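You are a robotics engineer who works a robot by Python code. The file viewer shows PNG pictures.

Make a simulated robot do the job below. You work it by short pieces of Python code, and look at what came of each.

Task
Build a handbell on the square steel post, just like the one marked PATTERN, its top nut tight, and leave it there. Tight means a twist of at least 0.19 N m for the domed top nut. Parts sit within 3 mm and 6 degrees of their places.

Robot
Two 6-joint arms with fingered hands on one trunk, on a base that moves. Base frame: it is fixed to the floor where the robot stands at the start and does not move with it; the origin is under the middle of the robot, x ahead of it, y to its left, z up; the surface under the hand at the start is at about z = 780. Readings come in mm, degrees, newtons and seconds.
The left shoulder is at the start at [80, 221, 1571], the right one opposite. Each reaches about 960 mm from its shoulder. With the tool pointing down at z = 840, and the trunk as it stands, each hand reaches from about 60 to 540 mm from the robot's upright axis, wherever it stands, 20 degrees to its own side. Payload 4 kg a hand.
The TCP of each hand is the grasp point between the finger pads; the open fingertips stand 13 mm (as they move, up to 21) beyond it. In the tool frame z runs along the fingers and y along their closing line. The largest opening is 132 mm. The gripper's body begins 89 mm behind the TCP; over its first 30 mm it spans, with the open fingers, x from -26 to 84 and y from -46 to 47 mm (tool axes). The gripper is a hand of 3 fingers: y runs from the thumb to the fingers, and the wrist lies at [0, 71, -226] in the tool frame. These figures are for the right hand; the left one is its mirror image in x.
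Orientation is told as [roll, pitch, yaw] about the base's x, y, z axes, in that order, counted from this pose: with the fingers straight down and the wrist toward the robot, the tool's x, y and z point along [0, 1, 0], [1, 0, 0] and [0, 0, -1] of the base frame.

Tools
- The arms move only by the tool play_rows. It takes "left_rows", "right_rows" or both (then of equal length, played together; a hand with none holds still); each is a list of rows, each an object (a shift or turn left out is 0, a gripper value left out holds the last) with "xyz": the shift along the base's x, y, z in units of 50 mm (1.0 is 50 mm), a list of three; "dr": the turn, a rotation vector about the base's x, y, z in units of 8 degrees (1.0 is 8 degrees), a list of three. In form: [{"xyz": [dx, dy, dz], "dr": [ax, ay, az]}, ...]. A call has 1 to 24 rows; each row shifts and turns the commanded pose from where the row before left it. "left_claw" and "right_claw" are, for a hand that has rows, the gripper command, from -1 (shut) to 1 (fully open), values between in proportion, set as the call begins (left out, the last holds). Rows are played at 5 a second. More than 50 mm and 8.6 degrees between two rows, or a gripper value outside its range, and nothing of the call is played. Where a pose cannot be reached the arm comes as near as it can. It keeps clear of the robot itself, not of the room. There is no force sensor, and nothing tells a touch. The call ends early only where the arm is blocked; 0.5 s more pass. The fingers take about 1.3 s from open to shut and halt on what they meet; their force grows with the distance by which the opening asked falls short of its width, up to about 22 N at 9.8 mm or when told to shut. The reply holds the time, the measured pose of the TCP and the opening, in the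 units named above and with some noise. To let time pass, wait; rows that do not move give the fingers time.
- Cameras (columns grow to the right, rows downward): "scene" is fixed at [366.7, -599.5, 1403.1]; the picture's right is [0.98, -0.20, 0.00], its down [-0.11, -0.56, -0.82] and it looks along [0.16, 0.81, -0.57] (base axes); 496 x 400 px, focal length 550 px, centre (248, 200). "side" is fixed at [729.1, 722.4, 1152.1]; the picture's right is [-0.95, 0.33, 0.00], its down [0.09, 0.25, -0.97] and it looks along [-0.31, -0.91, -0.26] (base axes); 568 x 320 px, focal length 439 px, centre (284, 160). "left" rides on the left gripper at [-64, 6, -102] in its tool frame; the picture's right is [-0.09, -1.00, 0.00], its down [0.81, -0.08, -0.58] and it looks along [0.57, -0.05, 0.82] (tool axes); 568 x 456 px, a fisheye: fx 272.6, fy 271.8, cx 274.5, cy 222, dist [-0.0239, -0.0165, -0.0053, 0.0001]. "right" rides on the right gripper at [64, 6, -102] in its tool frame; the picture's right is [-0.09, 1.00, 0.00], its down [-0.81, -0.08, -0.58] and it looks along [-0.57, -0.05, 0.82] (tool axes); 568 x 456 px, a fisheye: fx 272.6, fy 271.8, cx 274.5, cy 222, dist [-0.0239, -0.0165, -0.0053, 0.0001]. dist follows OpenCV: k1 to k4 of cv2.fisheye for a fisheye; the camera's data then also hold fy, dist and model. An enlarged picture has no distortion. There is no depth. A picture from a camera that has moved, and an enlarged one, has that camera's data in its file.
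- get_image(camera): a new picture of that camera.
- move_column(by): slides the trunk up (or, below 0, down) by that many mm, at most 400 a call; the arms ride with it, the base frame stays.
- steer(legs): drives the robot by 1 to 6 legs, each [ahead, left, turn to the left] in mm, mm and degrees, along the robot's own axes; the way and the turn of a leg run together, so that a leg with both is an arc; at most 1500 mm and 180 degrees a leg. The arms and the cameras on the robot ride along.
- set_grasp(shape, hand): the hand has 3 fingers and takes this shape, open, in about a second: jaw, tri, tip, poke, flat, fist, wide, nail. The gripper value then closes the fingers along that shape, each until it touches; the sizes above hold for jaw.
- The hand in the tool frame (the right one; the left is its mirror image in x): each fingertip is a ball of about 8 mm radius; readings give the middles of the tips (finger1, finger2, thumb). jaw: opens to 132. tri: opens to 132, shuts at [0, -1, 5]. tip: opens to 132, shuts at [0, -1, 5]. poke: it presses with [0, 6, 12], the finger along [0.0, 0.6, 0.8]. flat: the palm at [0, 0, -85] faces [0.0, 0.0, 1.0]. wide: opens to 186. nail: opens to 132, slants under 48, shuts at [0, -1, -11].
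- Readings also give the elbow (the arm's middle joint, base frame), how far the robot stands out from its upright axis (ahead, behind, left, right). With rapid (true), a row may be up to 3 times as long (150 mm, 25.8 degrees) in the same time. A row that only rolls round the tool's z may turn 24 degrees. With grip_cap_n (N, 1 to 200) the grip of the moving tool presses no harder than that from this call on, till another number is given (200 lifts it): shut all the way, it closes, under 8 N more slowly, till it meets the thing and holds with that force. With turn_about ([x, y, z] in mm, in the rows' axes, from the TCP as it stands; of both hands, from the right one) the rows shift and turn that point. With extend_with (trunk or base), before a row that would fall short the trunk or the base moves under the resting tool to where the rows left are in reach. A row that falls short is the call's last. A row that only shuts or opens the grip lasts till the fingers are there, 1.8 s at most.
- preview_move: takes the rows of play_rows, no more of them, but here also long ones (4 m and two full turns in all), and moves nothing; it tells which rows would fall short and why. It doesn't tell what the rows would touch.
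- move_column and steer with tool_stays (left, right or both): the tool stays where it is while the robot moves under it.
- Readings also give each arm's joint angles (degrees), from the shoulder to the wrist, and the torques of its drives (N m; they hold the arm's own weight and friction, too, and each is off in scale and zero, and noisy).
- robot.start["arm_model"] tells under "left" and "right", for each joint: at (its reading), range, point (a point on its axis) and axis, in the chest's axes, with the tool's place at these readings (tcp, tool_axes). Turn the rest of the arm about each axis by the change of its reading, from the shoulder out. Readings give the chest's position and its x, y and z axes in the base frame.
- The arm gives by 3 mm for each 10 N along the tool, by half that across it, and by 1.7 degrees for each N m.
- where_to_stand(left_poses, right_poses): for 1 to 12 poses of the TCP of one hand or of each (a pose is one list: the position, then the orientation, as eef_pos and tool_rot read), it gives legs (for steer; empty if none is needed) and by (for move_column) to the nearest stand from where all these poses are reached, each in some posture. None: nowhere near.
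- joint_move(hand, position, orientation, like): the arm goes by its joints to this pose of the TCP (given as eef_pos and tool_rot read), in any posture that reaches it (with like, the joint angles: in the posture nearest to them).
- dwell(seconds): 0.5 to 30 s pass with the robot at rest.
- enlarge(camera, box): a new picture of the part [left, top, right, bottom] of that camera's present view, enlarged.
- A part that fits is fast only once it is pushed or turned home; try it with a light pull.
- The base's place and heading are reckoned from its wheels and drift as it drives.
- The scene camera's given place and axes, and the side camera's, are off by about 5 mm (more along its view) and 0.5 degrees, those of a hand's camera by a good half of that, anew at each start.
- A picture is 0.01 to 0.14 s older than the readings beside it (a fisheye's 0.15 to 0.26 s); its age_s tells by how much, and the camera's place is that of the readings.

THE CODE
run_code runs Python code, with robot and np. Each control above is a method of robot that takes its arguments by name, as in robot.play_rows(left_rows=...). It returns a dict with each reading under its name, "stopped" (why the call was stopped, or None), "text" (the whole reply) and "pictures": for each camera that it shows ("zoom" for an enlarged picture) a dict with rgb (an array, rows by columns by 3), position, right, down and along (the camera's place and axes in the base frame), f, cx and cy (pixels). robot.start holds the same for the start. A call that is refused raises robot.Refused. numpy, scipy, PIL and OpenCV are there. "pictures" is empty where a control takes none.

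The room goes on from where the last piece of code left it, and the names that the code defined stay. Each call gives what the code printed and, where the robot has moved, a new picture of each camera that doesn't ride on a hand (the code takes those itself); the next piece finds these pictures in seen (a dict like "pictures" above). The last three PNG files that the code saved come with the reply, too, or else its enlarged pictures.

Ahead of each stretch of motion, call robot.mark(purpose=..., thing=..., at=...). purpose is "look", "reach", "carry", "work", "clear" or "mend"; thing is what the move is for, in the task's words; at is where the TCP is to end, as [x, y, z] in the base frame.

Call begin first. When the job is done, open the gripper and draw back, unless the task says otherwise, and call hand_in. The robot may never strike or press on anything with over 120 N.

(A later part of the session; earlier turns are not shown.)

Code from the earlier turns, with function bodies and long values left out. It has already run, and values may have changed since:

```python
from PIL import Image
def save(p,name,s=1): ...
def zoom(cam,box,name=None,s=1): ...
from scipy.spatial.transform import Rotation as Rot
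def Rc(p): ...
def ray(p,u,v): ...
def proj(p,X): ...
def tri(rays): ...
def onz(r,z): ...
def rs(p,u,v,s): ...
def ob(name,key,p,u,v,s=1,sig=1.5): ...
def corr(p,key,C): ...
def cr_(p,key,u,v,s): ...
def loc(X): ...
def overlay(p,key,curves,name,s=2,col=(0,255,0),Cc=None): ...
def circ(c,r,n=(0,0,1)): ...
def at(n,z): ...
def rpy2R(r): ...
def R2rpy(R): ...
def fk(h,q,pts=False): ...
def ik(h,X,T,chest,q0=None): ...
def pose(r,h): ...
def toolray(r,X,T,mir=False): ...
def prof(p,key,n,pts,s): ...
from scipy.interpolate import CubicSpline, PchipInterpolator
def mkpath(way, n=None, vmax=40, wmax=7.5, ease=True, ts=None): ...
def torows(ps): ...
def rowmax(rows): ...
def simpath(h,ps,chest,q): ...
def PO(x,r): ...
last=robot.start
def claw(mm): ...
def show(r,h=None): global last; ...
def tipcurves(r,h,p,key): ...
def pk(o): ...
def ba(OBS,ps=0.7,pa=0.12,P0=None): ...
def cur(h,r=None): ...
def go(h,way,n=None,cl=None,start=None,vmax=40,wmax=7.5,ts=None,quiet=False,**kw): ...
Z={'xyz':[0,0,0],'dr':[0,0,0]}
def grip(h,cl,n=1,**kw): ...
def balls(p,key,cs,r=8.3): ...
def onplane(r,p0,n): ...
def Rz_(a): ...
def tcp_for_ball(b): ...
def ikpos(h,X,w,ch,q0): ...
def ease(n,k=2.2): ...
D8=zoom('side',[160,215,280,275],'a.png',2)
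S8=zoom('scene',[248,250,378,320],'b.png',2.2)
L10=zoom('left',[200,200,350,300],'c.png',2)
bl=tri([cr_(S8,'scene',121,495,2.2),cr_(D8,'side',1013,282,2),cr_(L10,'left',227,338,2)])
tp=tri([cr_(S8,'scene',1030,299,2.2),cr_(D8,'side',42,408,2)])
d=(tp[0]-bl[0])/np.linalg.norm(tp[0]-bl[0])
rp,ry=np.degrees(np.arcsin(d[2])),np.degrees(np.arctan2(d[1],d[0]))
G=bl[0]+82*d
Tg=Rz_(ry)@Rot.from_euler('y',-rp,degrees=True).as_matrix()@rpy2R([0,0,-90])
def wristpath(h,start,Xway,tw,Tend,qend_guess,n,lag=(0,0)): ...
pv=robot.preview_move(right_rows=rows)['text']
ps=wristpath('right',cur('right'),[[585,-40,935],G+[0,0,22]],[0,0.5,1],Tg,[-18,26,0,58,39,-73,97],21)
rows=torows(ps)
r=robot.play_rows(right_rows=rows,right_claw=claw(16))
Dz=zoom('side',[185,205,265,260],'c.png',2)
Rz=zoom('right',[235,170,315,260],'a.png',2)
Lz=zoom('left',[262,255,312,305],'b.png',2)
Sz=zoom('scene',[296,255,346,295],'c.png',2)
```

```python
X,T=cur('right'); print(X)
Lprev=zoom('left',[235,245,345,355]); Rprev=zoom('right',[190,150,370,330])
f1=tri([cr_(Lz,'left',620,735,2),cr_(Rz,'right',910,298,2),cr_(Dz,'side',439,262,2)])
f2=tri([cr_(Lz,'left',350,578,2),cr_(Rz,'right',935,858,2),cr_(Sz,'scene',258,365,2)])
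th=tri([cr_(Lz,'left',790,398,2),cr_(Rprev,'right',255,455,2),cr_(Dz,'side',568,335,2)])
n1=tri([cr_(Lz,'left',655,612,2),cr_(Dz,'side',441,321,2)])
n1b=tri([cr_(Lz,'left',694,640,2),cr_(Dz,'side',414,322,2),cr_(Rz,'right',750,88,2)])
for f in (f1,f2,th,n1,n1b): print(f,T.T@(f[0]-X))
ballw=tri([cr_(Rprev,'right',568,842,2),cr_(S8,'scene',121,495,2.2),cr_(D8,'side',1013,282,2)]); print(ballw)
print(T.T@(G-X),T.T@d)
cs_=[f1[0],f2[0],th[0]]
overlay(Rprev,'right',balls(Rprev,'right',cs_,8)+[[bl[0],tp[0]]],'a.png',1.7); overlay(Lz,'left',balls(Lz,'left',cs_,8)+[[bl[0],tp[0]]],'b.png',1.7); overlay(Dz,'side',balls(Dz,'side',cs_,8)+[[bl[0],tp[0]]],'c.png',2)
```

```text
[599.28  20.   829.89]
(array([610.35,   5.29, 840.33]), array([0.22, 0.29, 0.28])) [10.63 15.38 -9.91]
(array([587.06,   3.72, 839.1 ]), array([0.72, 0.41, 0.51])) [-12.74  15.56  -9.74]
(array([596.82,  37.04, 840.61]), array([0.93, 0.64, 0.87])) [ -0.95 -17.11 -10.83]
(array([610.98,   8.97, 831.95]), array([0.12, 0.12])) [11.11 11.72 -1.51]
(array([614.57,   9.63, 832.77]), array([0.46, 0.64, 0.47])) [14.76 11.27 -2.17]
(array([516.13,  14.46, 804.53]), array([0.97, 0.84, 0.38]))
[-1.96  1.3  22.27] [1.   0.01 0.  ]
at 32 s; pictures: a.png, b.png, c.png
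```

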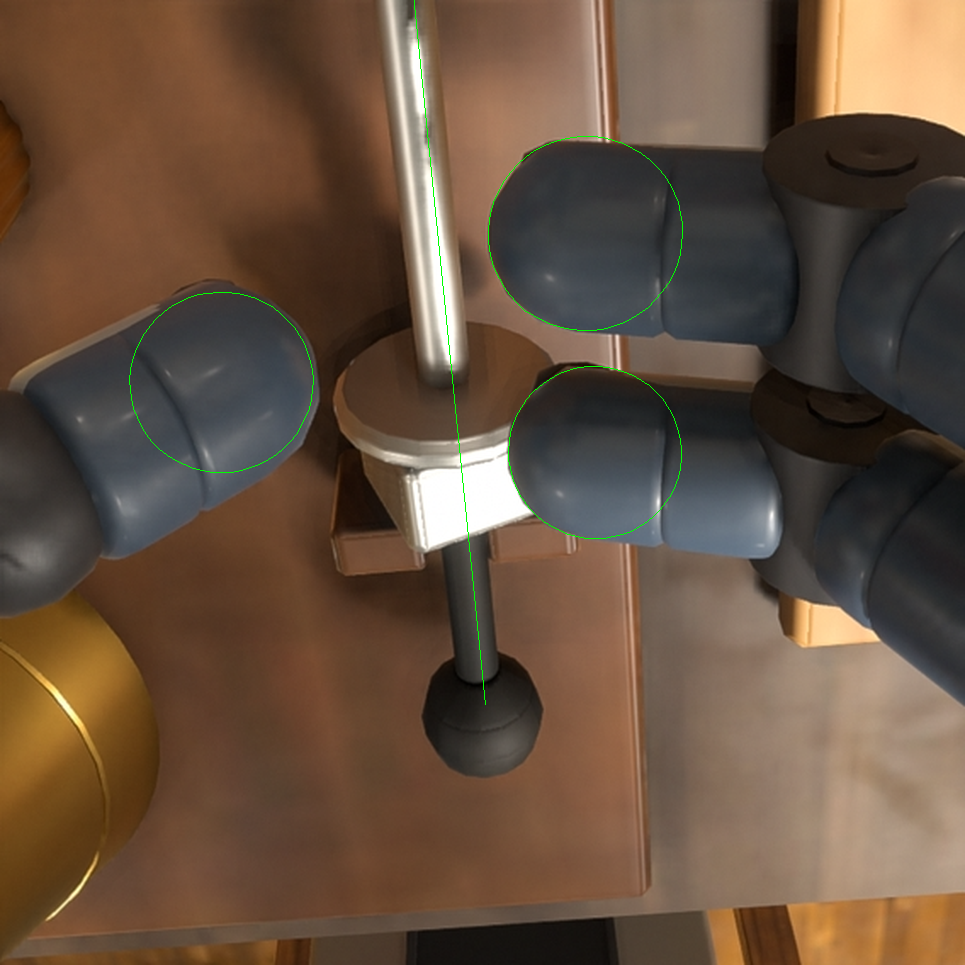

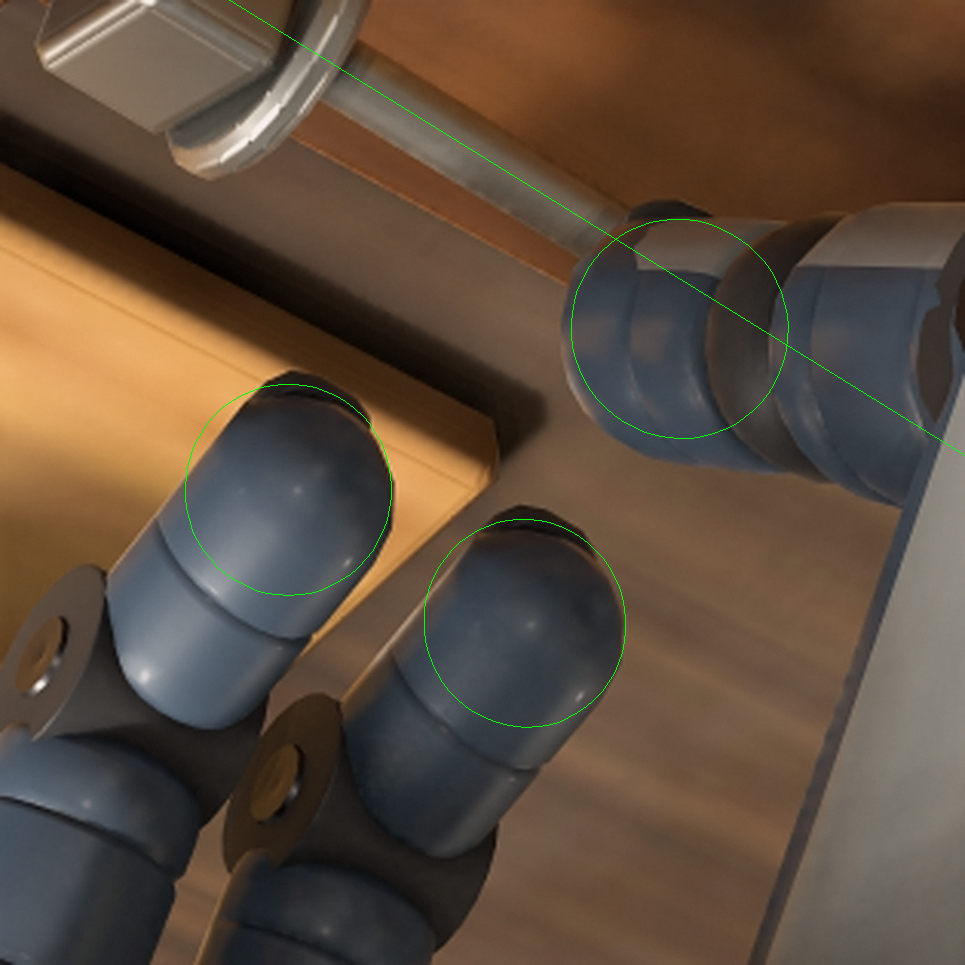

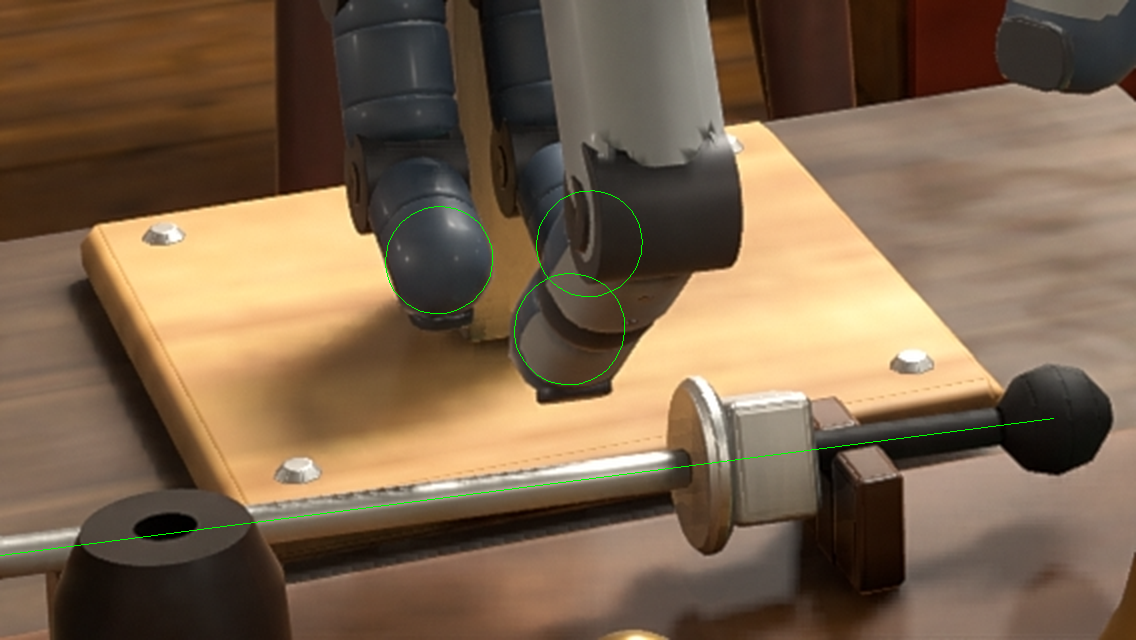

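```python
robot.mark(purpose='mend',thing='clapper rod',at=[600,18,802.4])
dl=T@np.array([-0.3,2.0,27.4]); print(dl)
r=go('right',[(X+dl,Tg)],n=5,start=(X,T))
Rz=zoom('right',[205,150,345,290],'a.png',1.7); Lz=zoom('left',[245,225,335,315],'b.png',1.7); Dz=zoom('side',[185,215,265,270],'c.png',2)
```

```text
[  1.07  -2.04 -27.38]
(np.float64(8.888819714503917), np.float64(0.1533368955363929), 5)
t 33.0 stopped None chest [3.0, 0.1, 1441.9] base [1.6, 1.1, -0.1]
right [599.9, 18.0, 802.0] [2.3, -0.2, -87.2] gap 15.9 [[11.9, 16.1, -10.7], [-11.9, 16.5, -11.0], [0.0, -17.4, -12.0]] 
   q [-18.2, 27.8, 0.0, 51.9, 40.3, -70.5, 93.5] tau [-0.54, 26.31, 0.02, 5.63, 0.74, 0.16, -0.03]
at 33 s; pictures: scene, side, a.png, b.png, c.png
```

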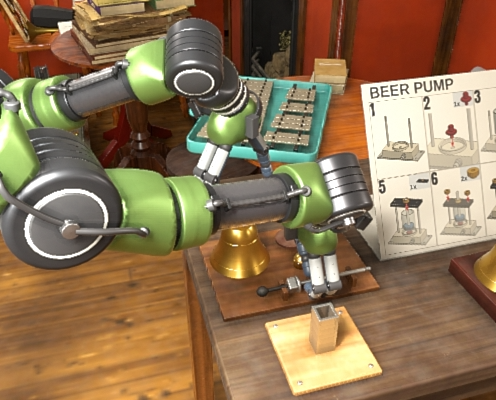

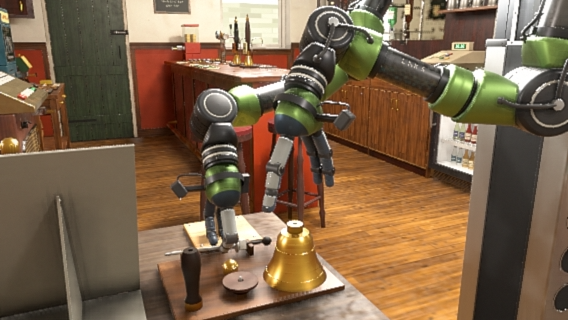

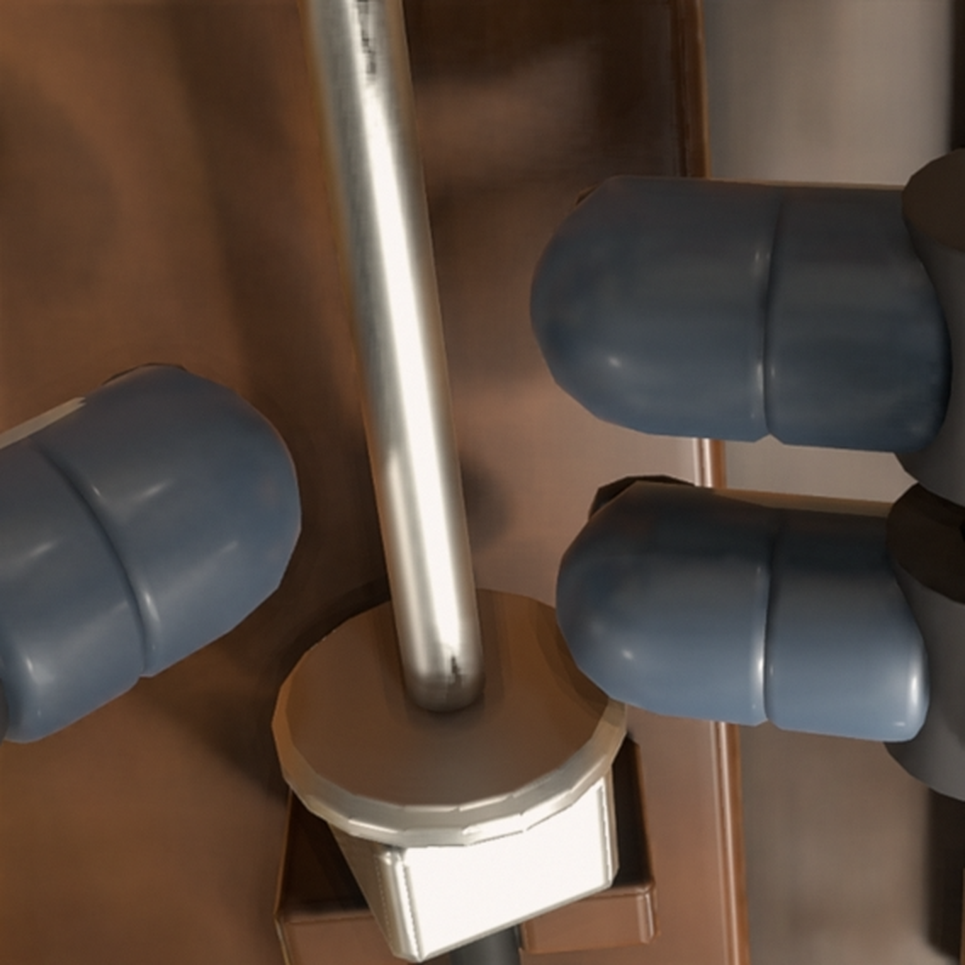

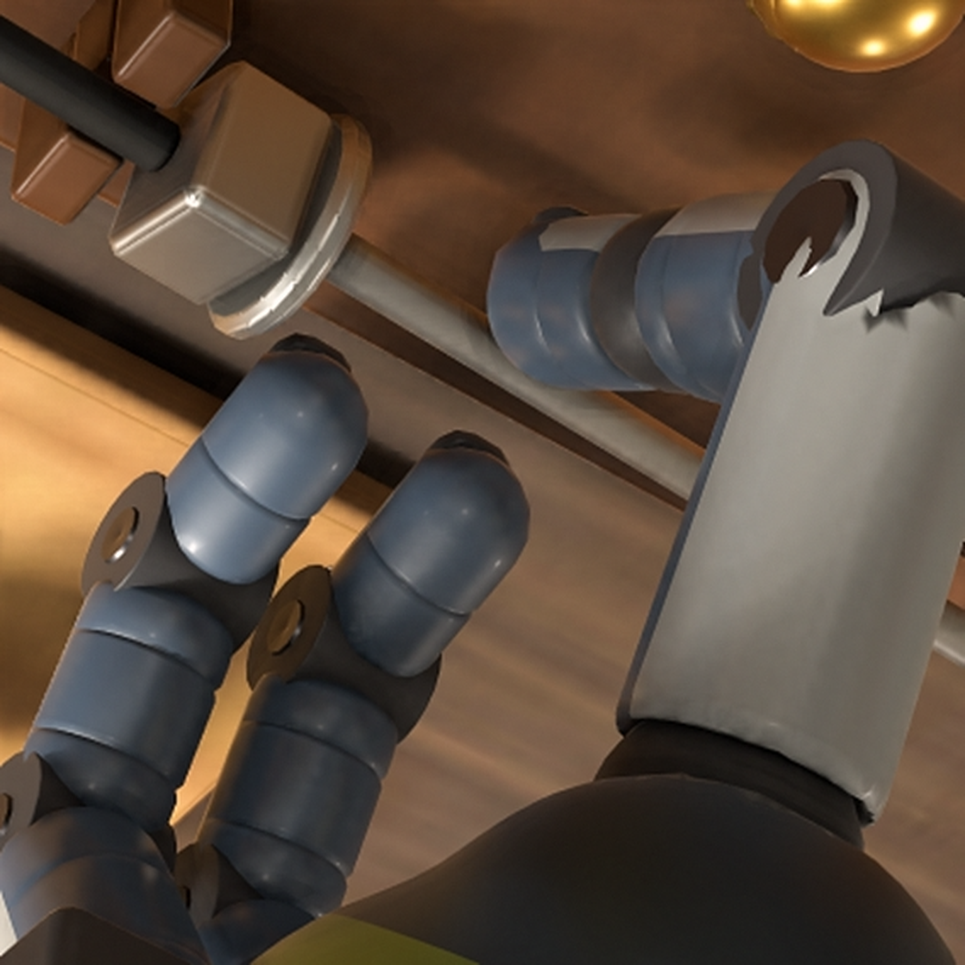

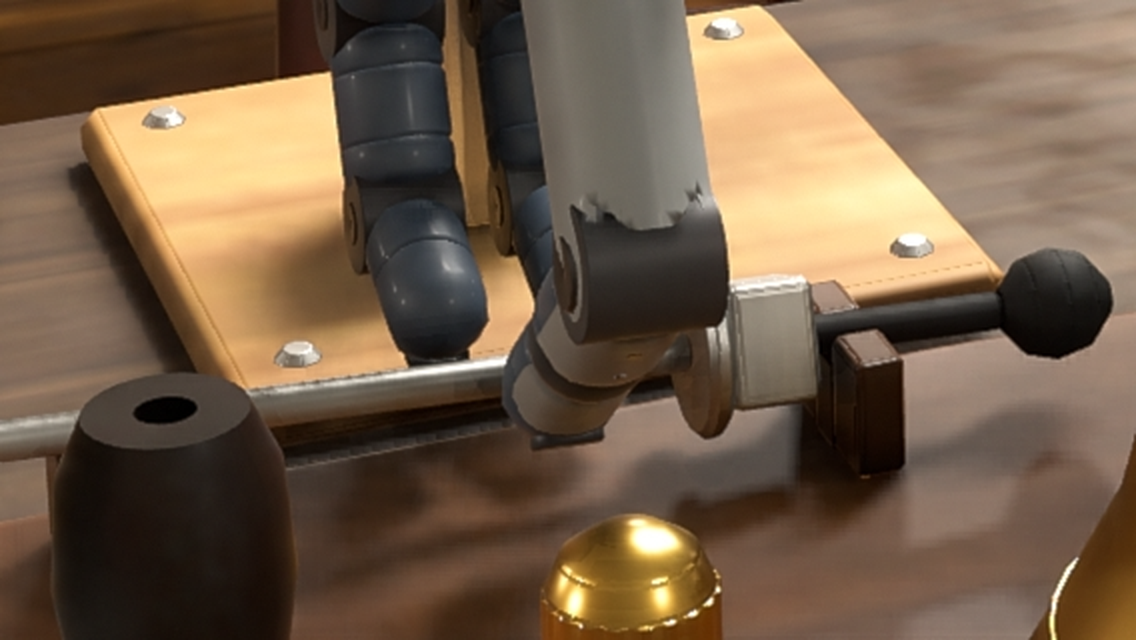

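```python
robot.mark(purpose='mend',thing='clapper rod',at=[600,18,802.2])
r=grip('right',-1,n=3,grip_cap_n=12)
Rz=zoom('right',[205,150,345,290],'a.png',1.7); Lz=zoom('left',[245,225,335,315],'b.png',1.7); Dz=zoom('side',[185,215,265,270],'c.png',2)
```

```text
t 34.1 stopped None chest [2.8, 0.2, 1441.9] base [1.6, 1.1, -0.1]
right [600.1, 18.0, 802.1] [2.5, -0.2, -87.1] gap 0.8 [[12.4, 8.7, -10.8], [-12.2, 8.2, -11.4], [0.4, -8.0, -12.3]] 
   q [-18.1, 27.9, 0.0, 51.9, 40.3, -70.4, 93.4] tau [0.84, 24.02, -0.74, 5.74, 0.35, 0.06, 0.06]
at 34 s; pictures: scene, side, a.png, b.png, c.png
```

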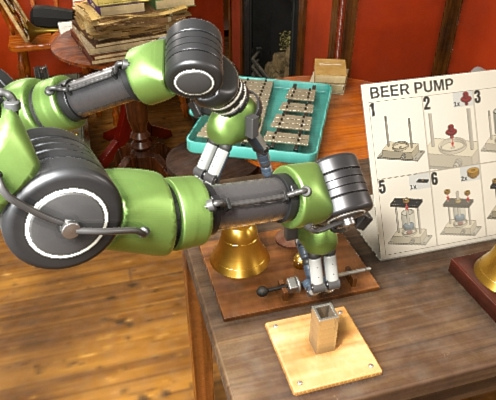

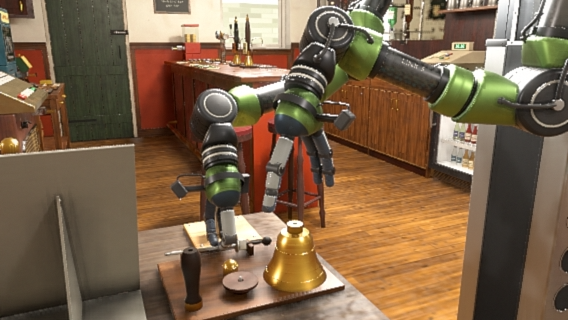

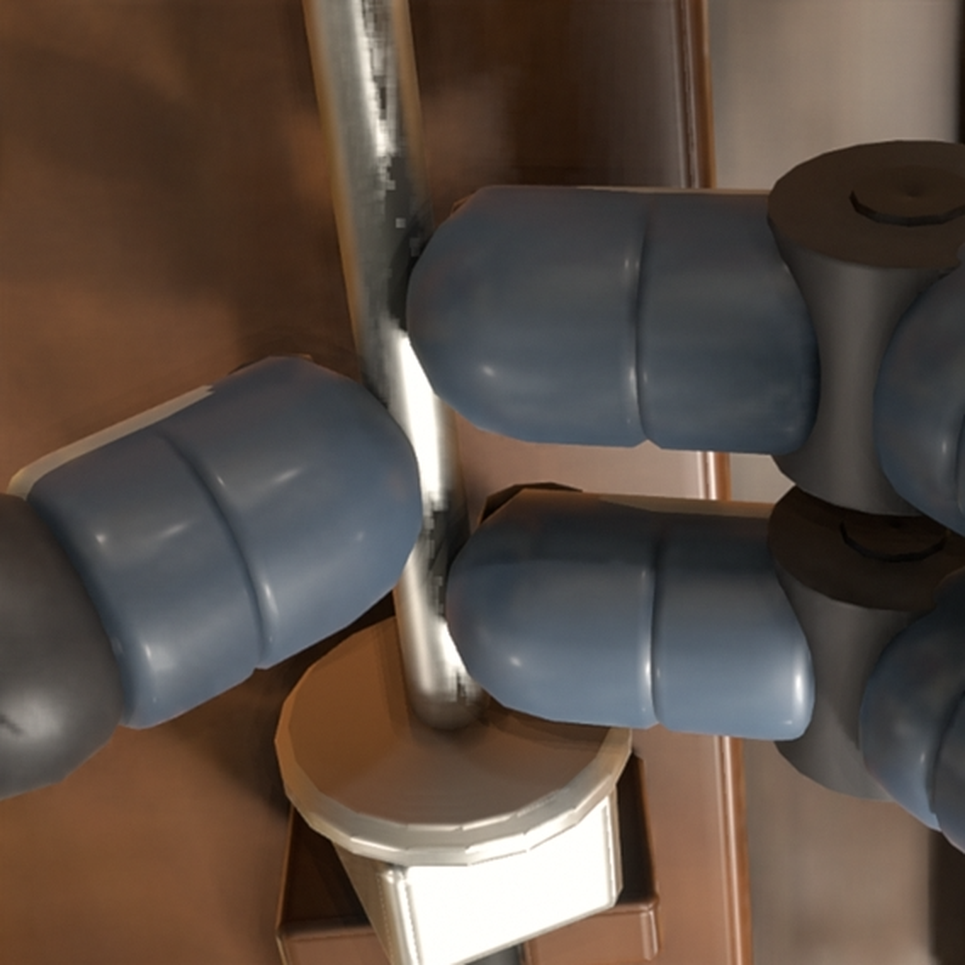

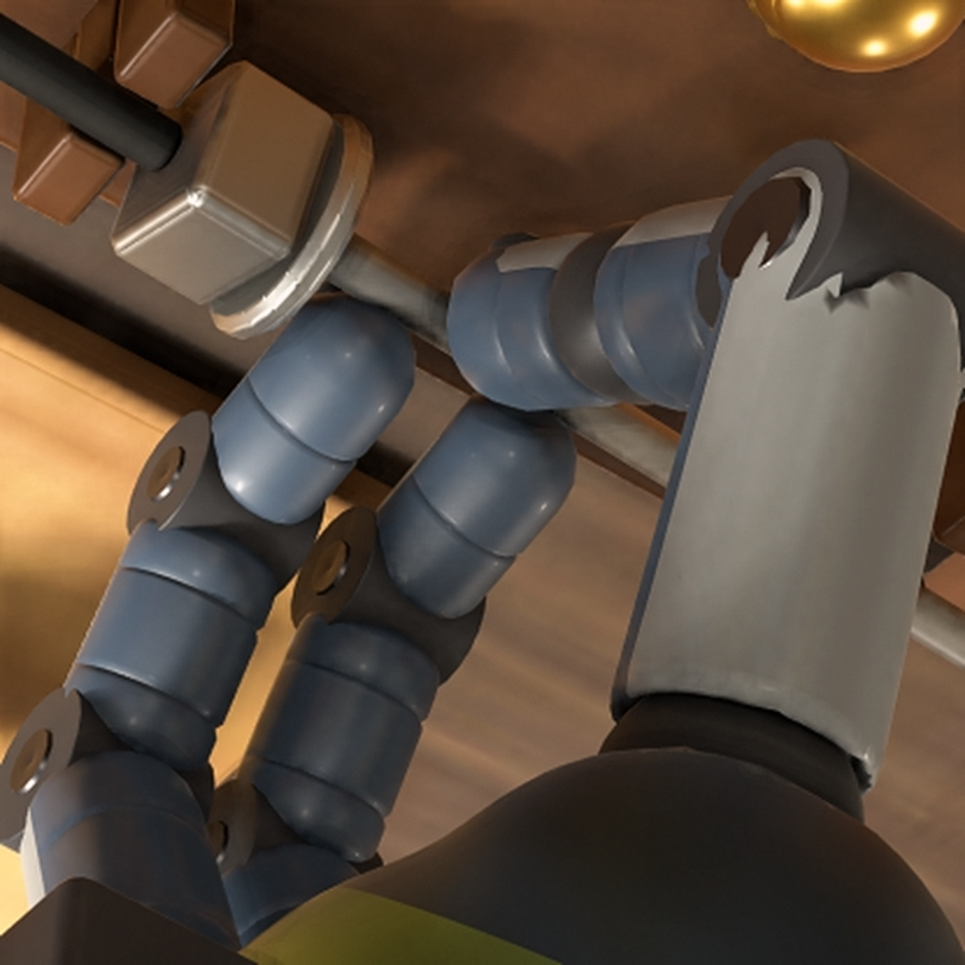

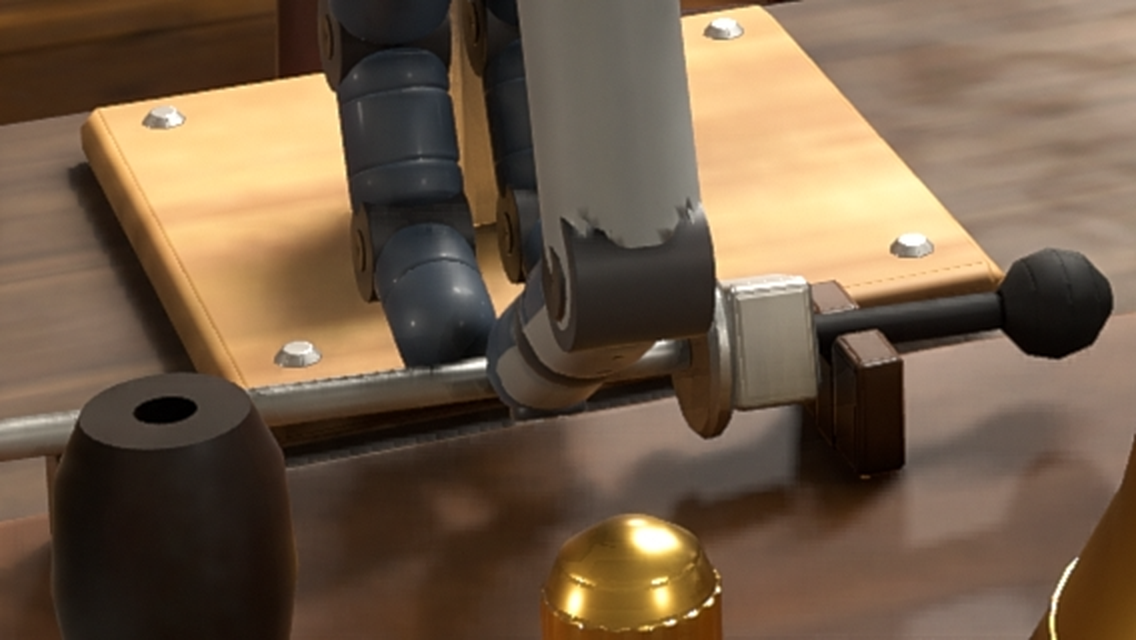

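```python
robot.mark(purpose='carry',thing='clapper rod',at=[600,18,810])
X,T=cur('right')
r=go('right',[(X+[0,0,8],T)],n=3,start=(X,T))
Ra1=zoom('right',[205,170,345,330],'a.png',1.7); Dz=zoom('side',[160,215,280,275])
r=robot.dwell(seconds=1.5); show(r,'right')
Ra2=zoom('right',[205,170,345,330],'b.png',1.7); Dz2=zoom('side',[160,215,280,275])
Image.fromarray(np.vstack([Dz['rgb'],Dz2['rgb']])).resize((1136,1280),Image.LANCZOS).save('c.png')
```

```text
(np.float64(4.413793103448256), np.float64(0.0), 3)
t 35.3 stopped None chest [3.0, 0.2, 1441.9] base [1.6, 1.1, -0.1]
right [600.4, 16.8, 810.1] [2.5, -0.2, -87.1] gap 0.2 [[11.9, 7.6, -11.1], [-12.6, 3.0, -11.9], [0.1, -7.2, -11.9]] 
   q [-18.2, 27.2, 0.0, 54.3, 39.8, -71.7, 94.7] tau [-0.24, 25.19, 0.1, 6.23, 0.72, 0.02, 0.11]
t 36.8 stopped None chest [2.9, 0.2, 1441.9] base [1.6, 1.1, -0.1]
right [600.3, 16.8, 810.2] [2.5, -0.2, -87.1] gap 0.2 [[11.2, 7.2, -9.6], [-12.2, 1.8, -13.4], [0.1, -7.2, -11.9]] 
   q [-18.2, 27.2, 0.0, 54.4, 39.9, -71.7, 94.7] tau [0.67, 25.79, -0.08, 5.99, 0.57, 0.05, 0.02]
at 37 s; pictures: scene, side, a.png, b.png, c.png
```

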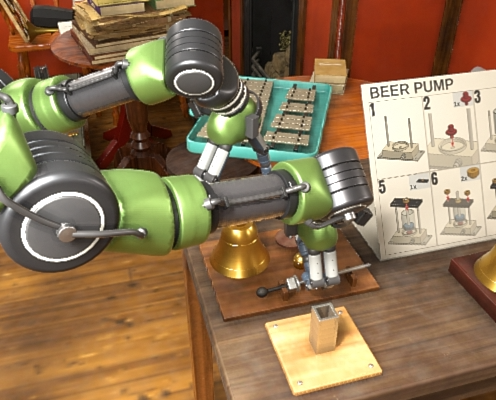

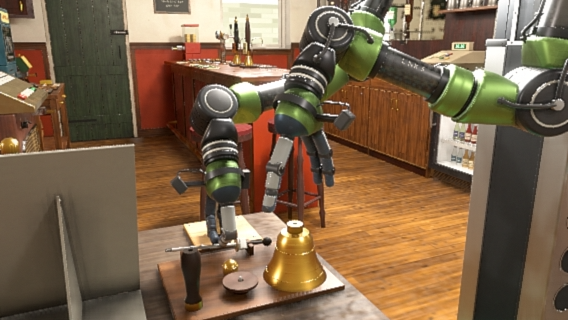

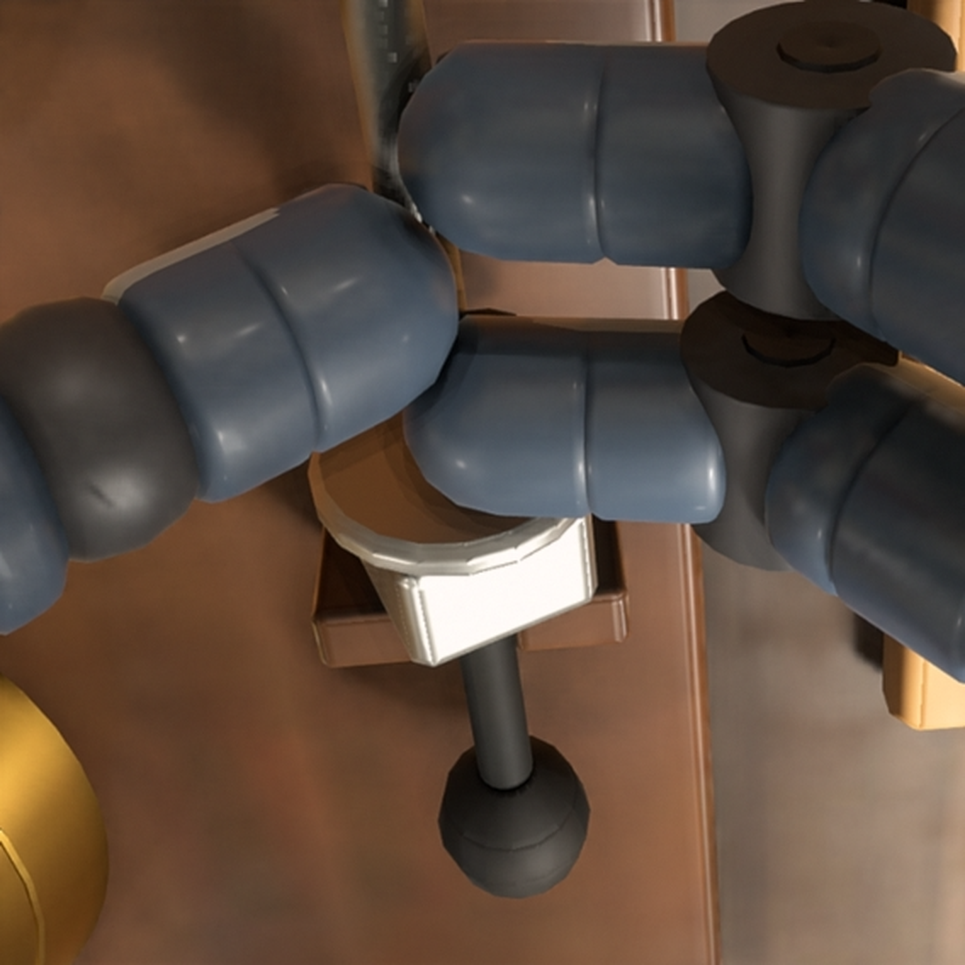

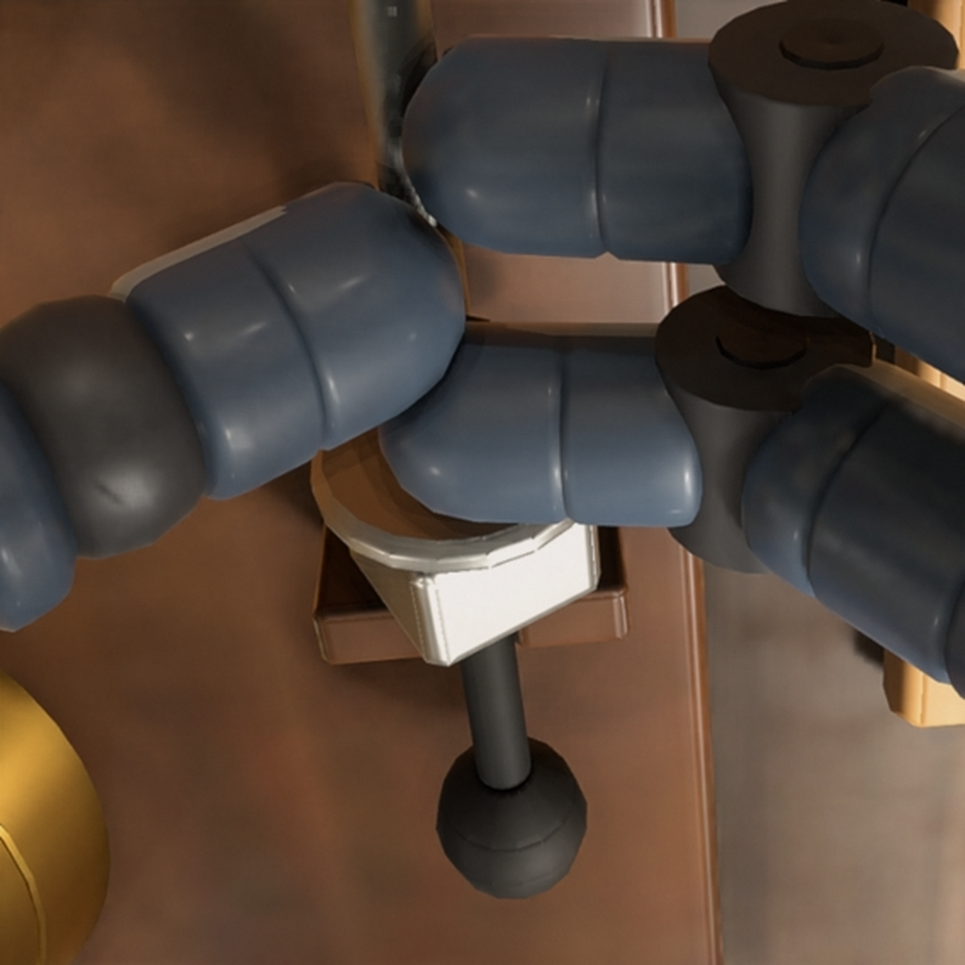

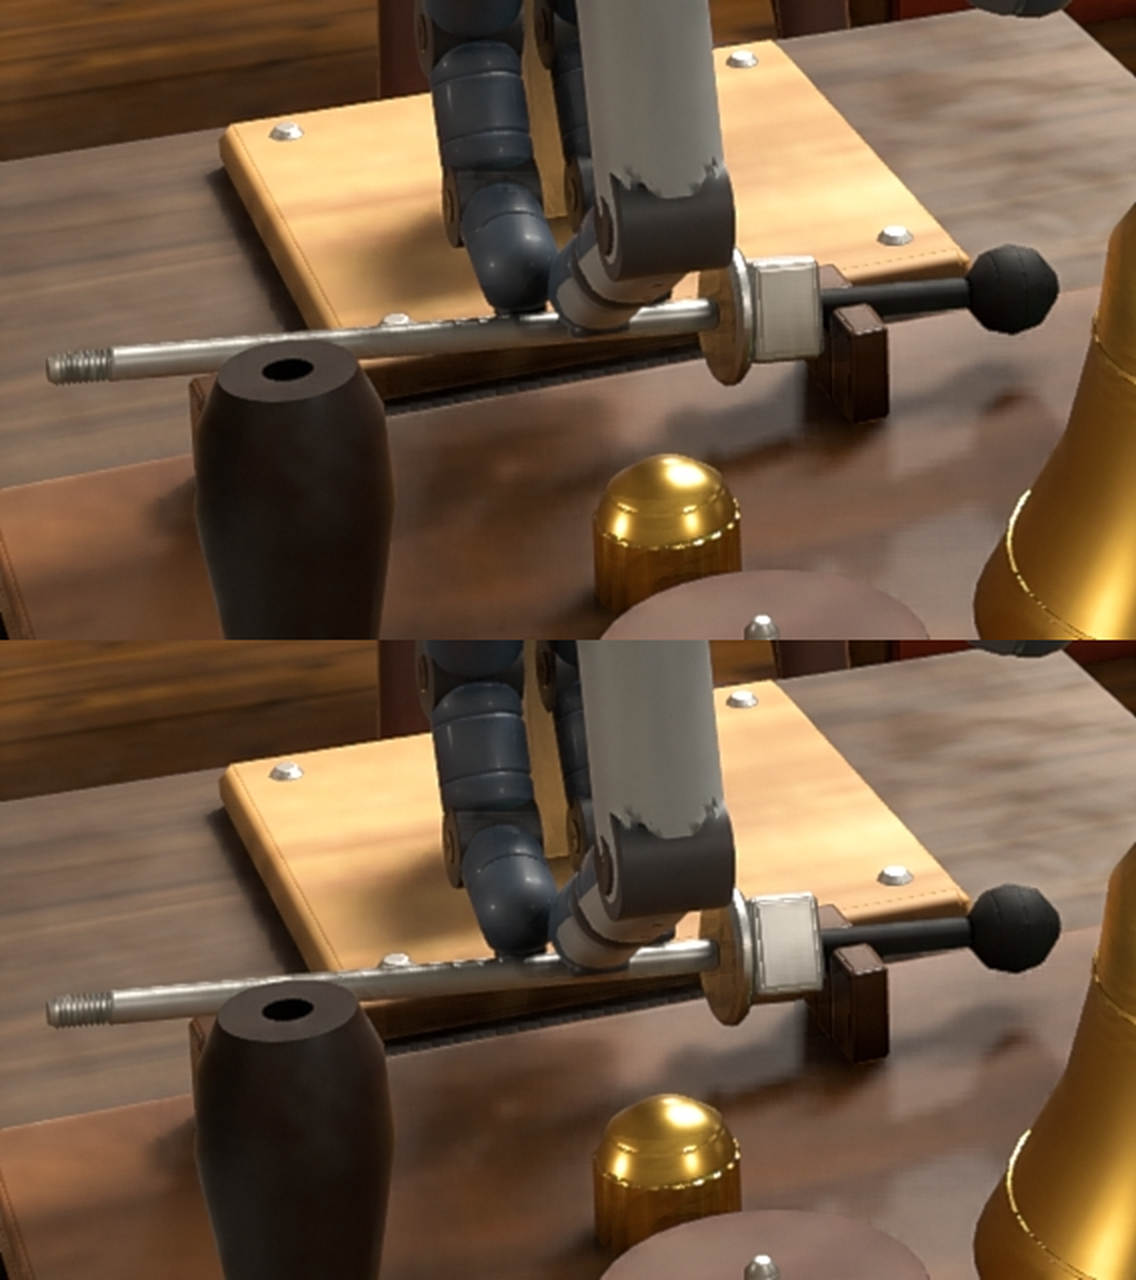

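```python
S8=zoom('scene',[248,250,378,320],'b.png',2.2)
Rz=zoom('right',[150,20,400,310],'a.png',2)
save(Dz2,'c.png',2)
```

```text
at 37 s; pictures: b.png, a.png, c.png
```

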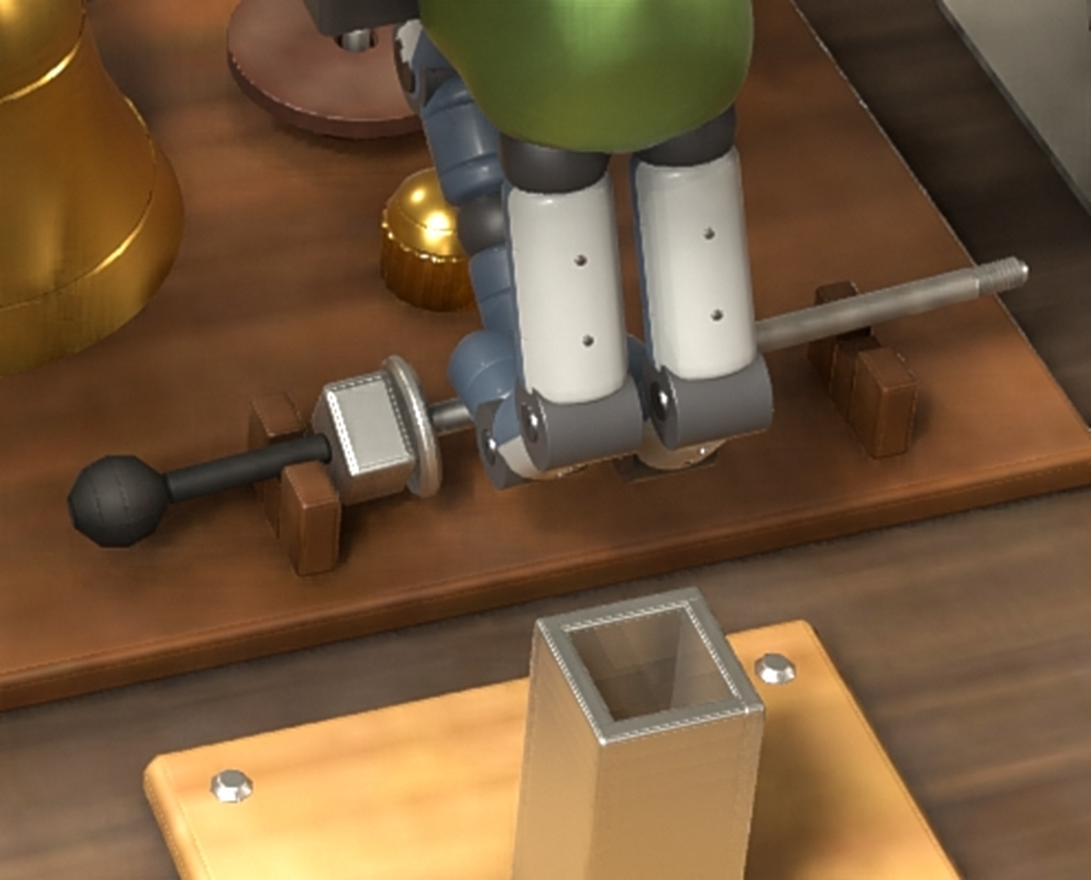

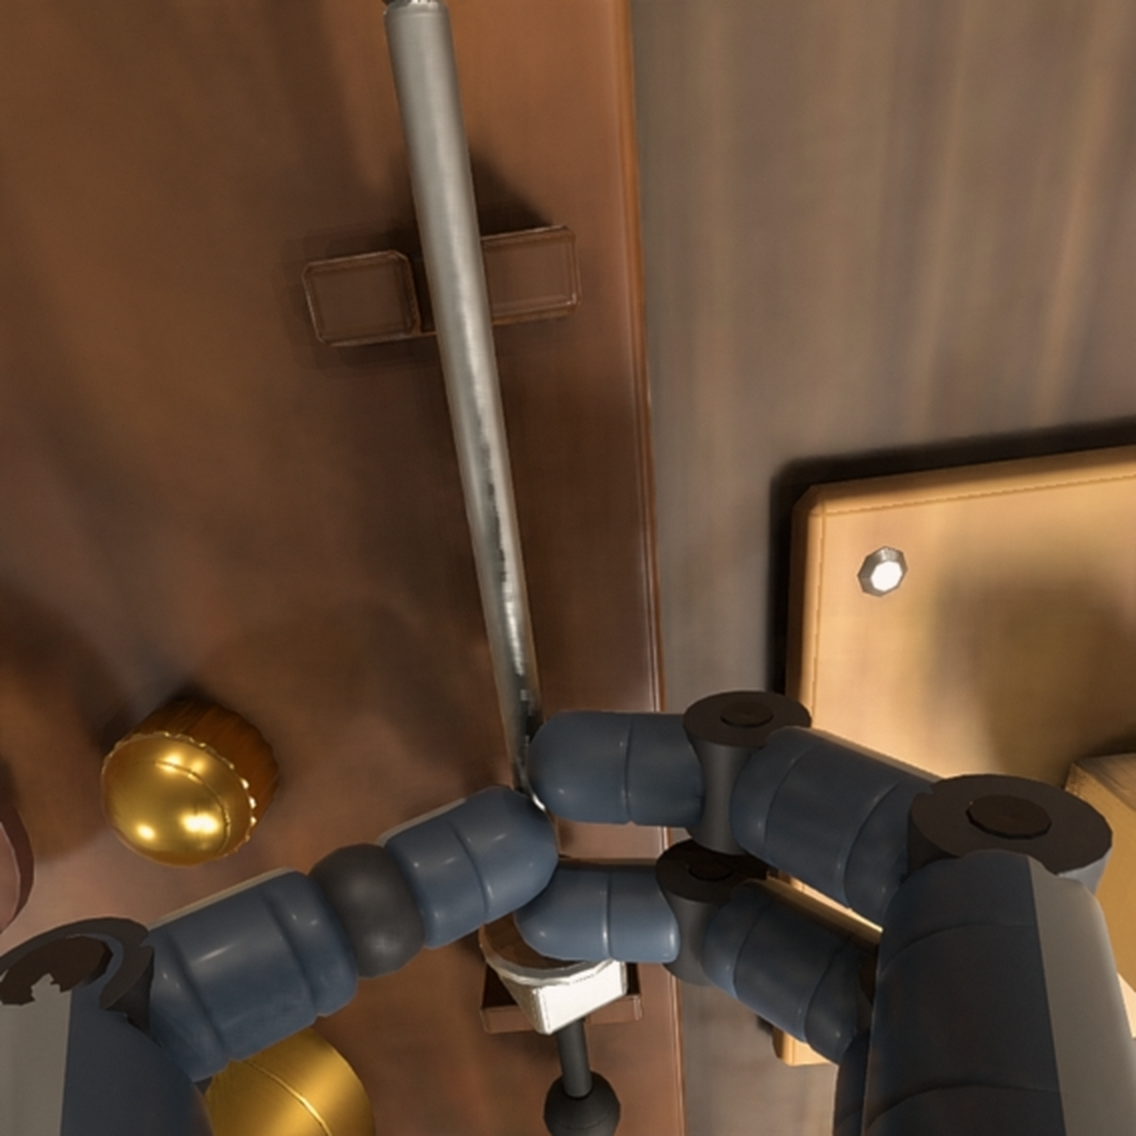

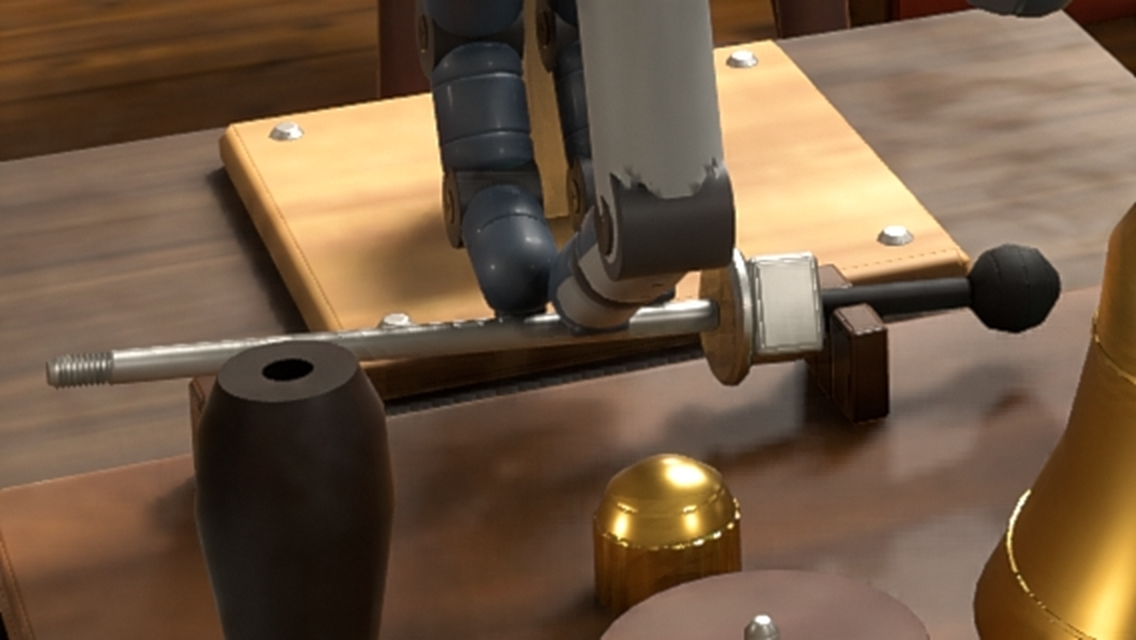

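```python
X,T=cur('right')
for q,x0 in (((368,908),0),((70,970),11),((505,845),0),((747,714),22),((1008,818),23)):
    print(T.T@(onplane(cr_(Rz,'right',*q,2),X+T[:,0]*x0,T[:,0])-X))
bl=tri([cr_(S8,'scene',118,501,2.2),cr_(Dz2,'side',1015,288,2)]); tp=tri([cr_(S8,'scene',1028,269,2.2),cr_(Dz2,'side',47,372,2)])
d=(tp[0]-bl[0])/np.linalg.norm(tp[0]-bl[0]); print(bl,tp,bl[0]+88*d,bl[0]+148*d)
```

```text
[  0.   -24.05 -25.  ]
[ 11.   -49.11 -45.59]
[  0.    -6.43 -12.7 ]
[ 22.    25.88 -21.05]
[ 23.    43.91 -47.31]
(array([515.93,  14.18, 802.68]), array([0.3, 0.3])) (array([696.93,  24.58, 818.88]), array([0.29, 0.29])) [603.44  19.21 810.51] [663.1   22.64 815.85]
at 37 s; pictures: none, as the robot has not moved
```

```python
robot.mark(purpose='mend',thing='clapper rod',at=[600,18.5,794.6])
X,T=cur('right')
r=go('right',[(X+[0,0.8,-5.0],T)],n=2,start=(X,T))
X1=X+[0,0.8,-5.0]; Tg=rpy2R([0,0,-85.9])
rows=[Z,Z]+torows(mkpath([(X1,T),(X1+[-2.2,0.2,-10.4],Tg)],n=4))
r=robot.play_rows(right_rows=rows,right_claw=claw(15)); show(r,'right')
Rz=zoom('right',[205,150,345,290],'a.png',1.7); Lz=zoom('left',[240,215,330,305],'b.png',1.7); Dz=zoom('side',[160,215,280,275],'c.png',2); S8=zoom('scene',[248,250,378,320])
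```

```text
(np.float64(2.531797780234433), np.float64(0.0), 2)
t 37.6 stopped None chest [2.8, 0.2, 1441.9] base [1.6, 1.1, -0.1]
right [600.4, 18.2, 806.5] [2.5, -0.2, -87.1] gap 0.2 [[11.3, 3.0, -12.1], [-11.7, 3.0, -13.1], [-0.6, -4.2, -14.3]] 
   q [-18.2, 27.6, 0.0, 53.0, 40.1, -71.0, 94.0] tau [-0.91, 25.15, -0.33, 5.55, 0.59, 0.19, -0.04]
t 39.9 stopped None chest [3.0, 0.1, 1441.9] base [1.6, 1.1, -0.1]
right [598.4, 17.6, 795.4] [0.1, 0.5, -86.0] gap 15.6 [[12.1, 14.9, -11.2], [-12.3, 16.1, -9.9], [0.6, -16.7, -12.2]] 
   q [-17.7, 30.4, 0.0, 46.4, 41.7, -70.9, 91.5] tau [-0.64, 26.86, 0.45, 5.8, 0.69, -0.19, 0.1]
at 40 s; pictures: scene, side, a.png, b.png, c.png
```

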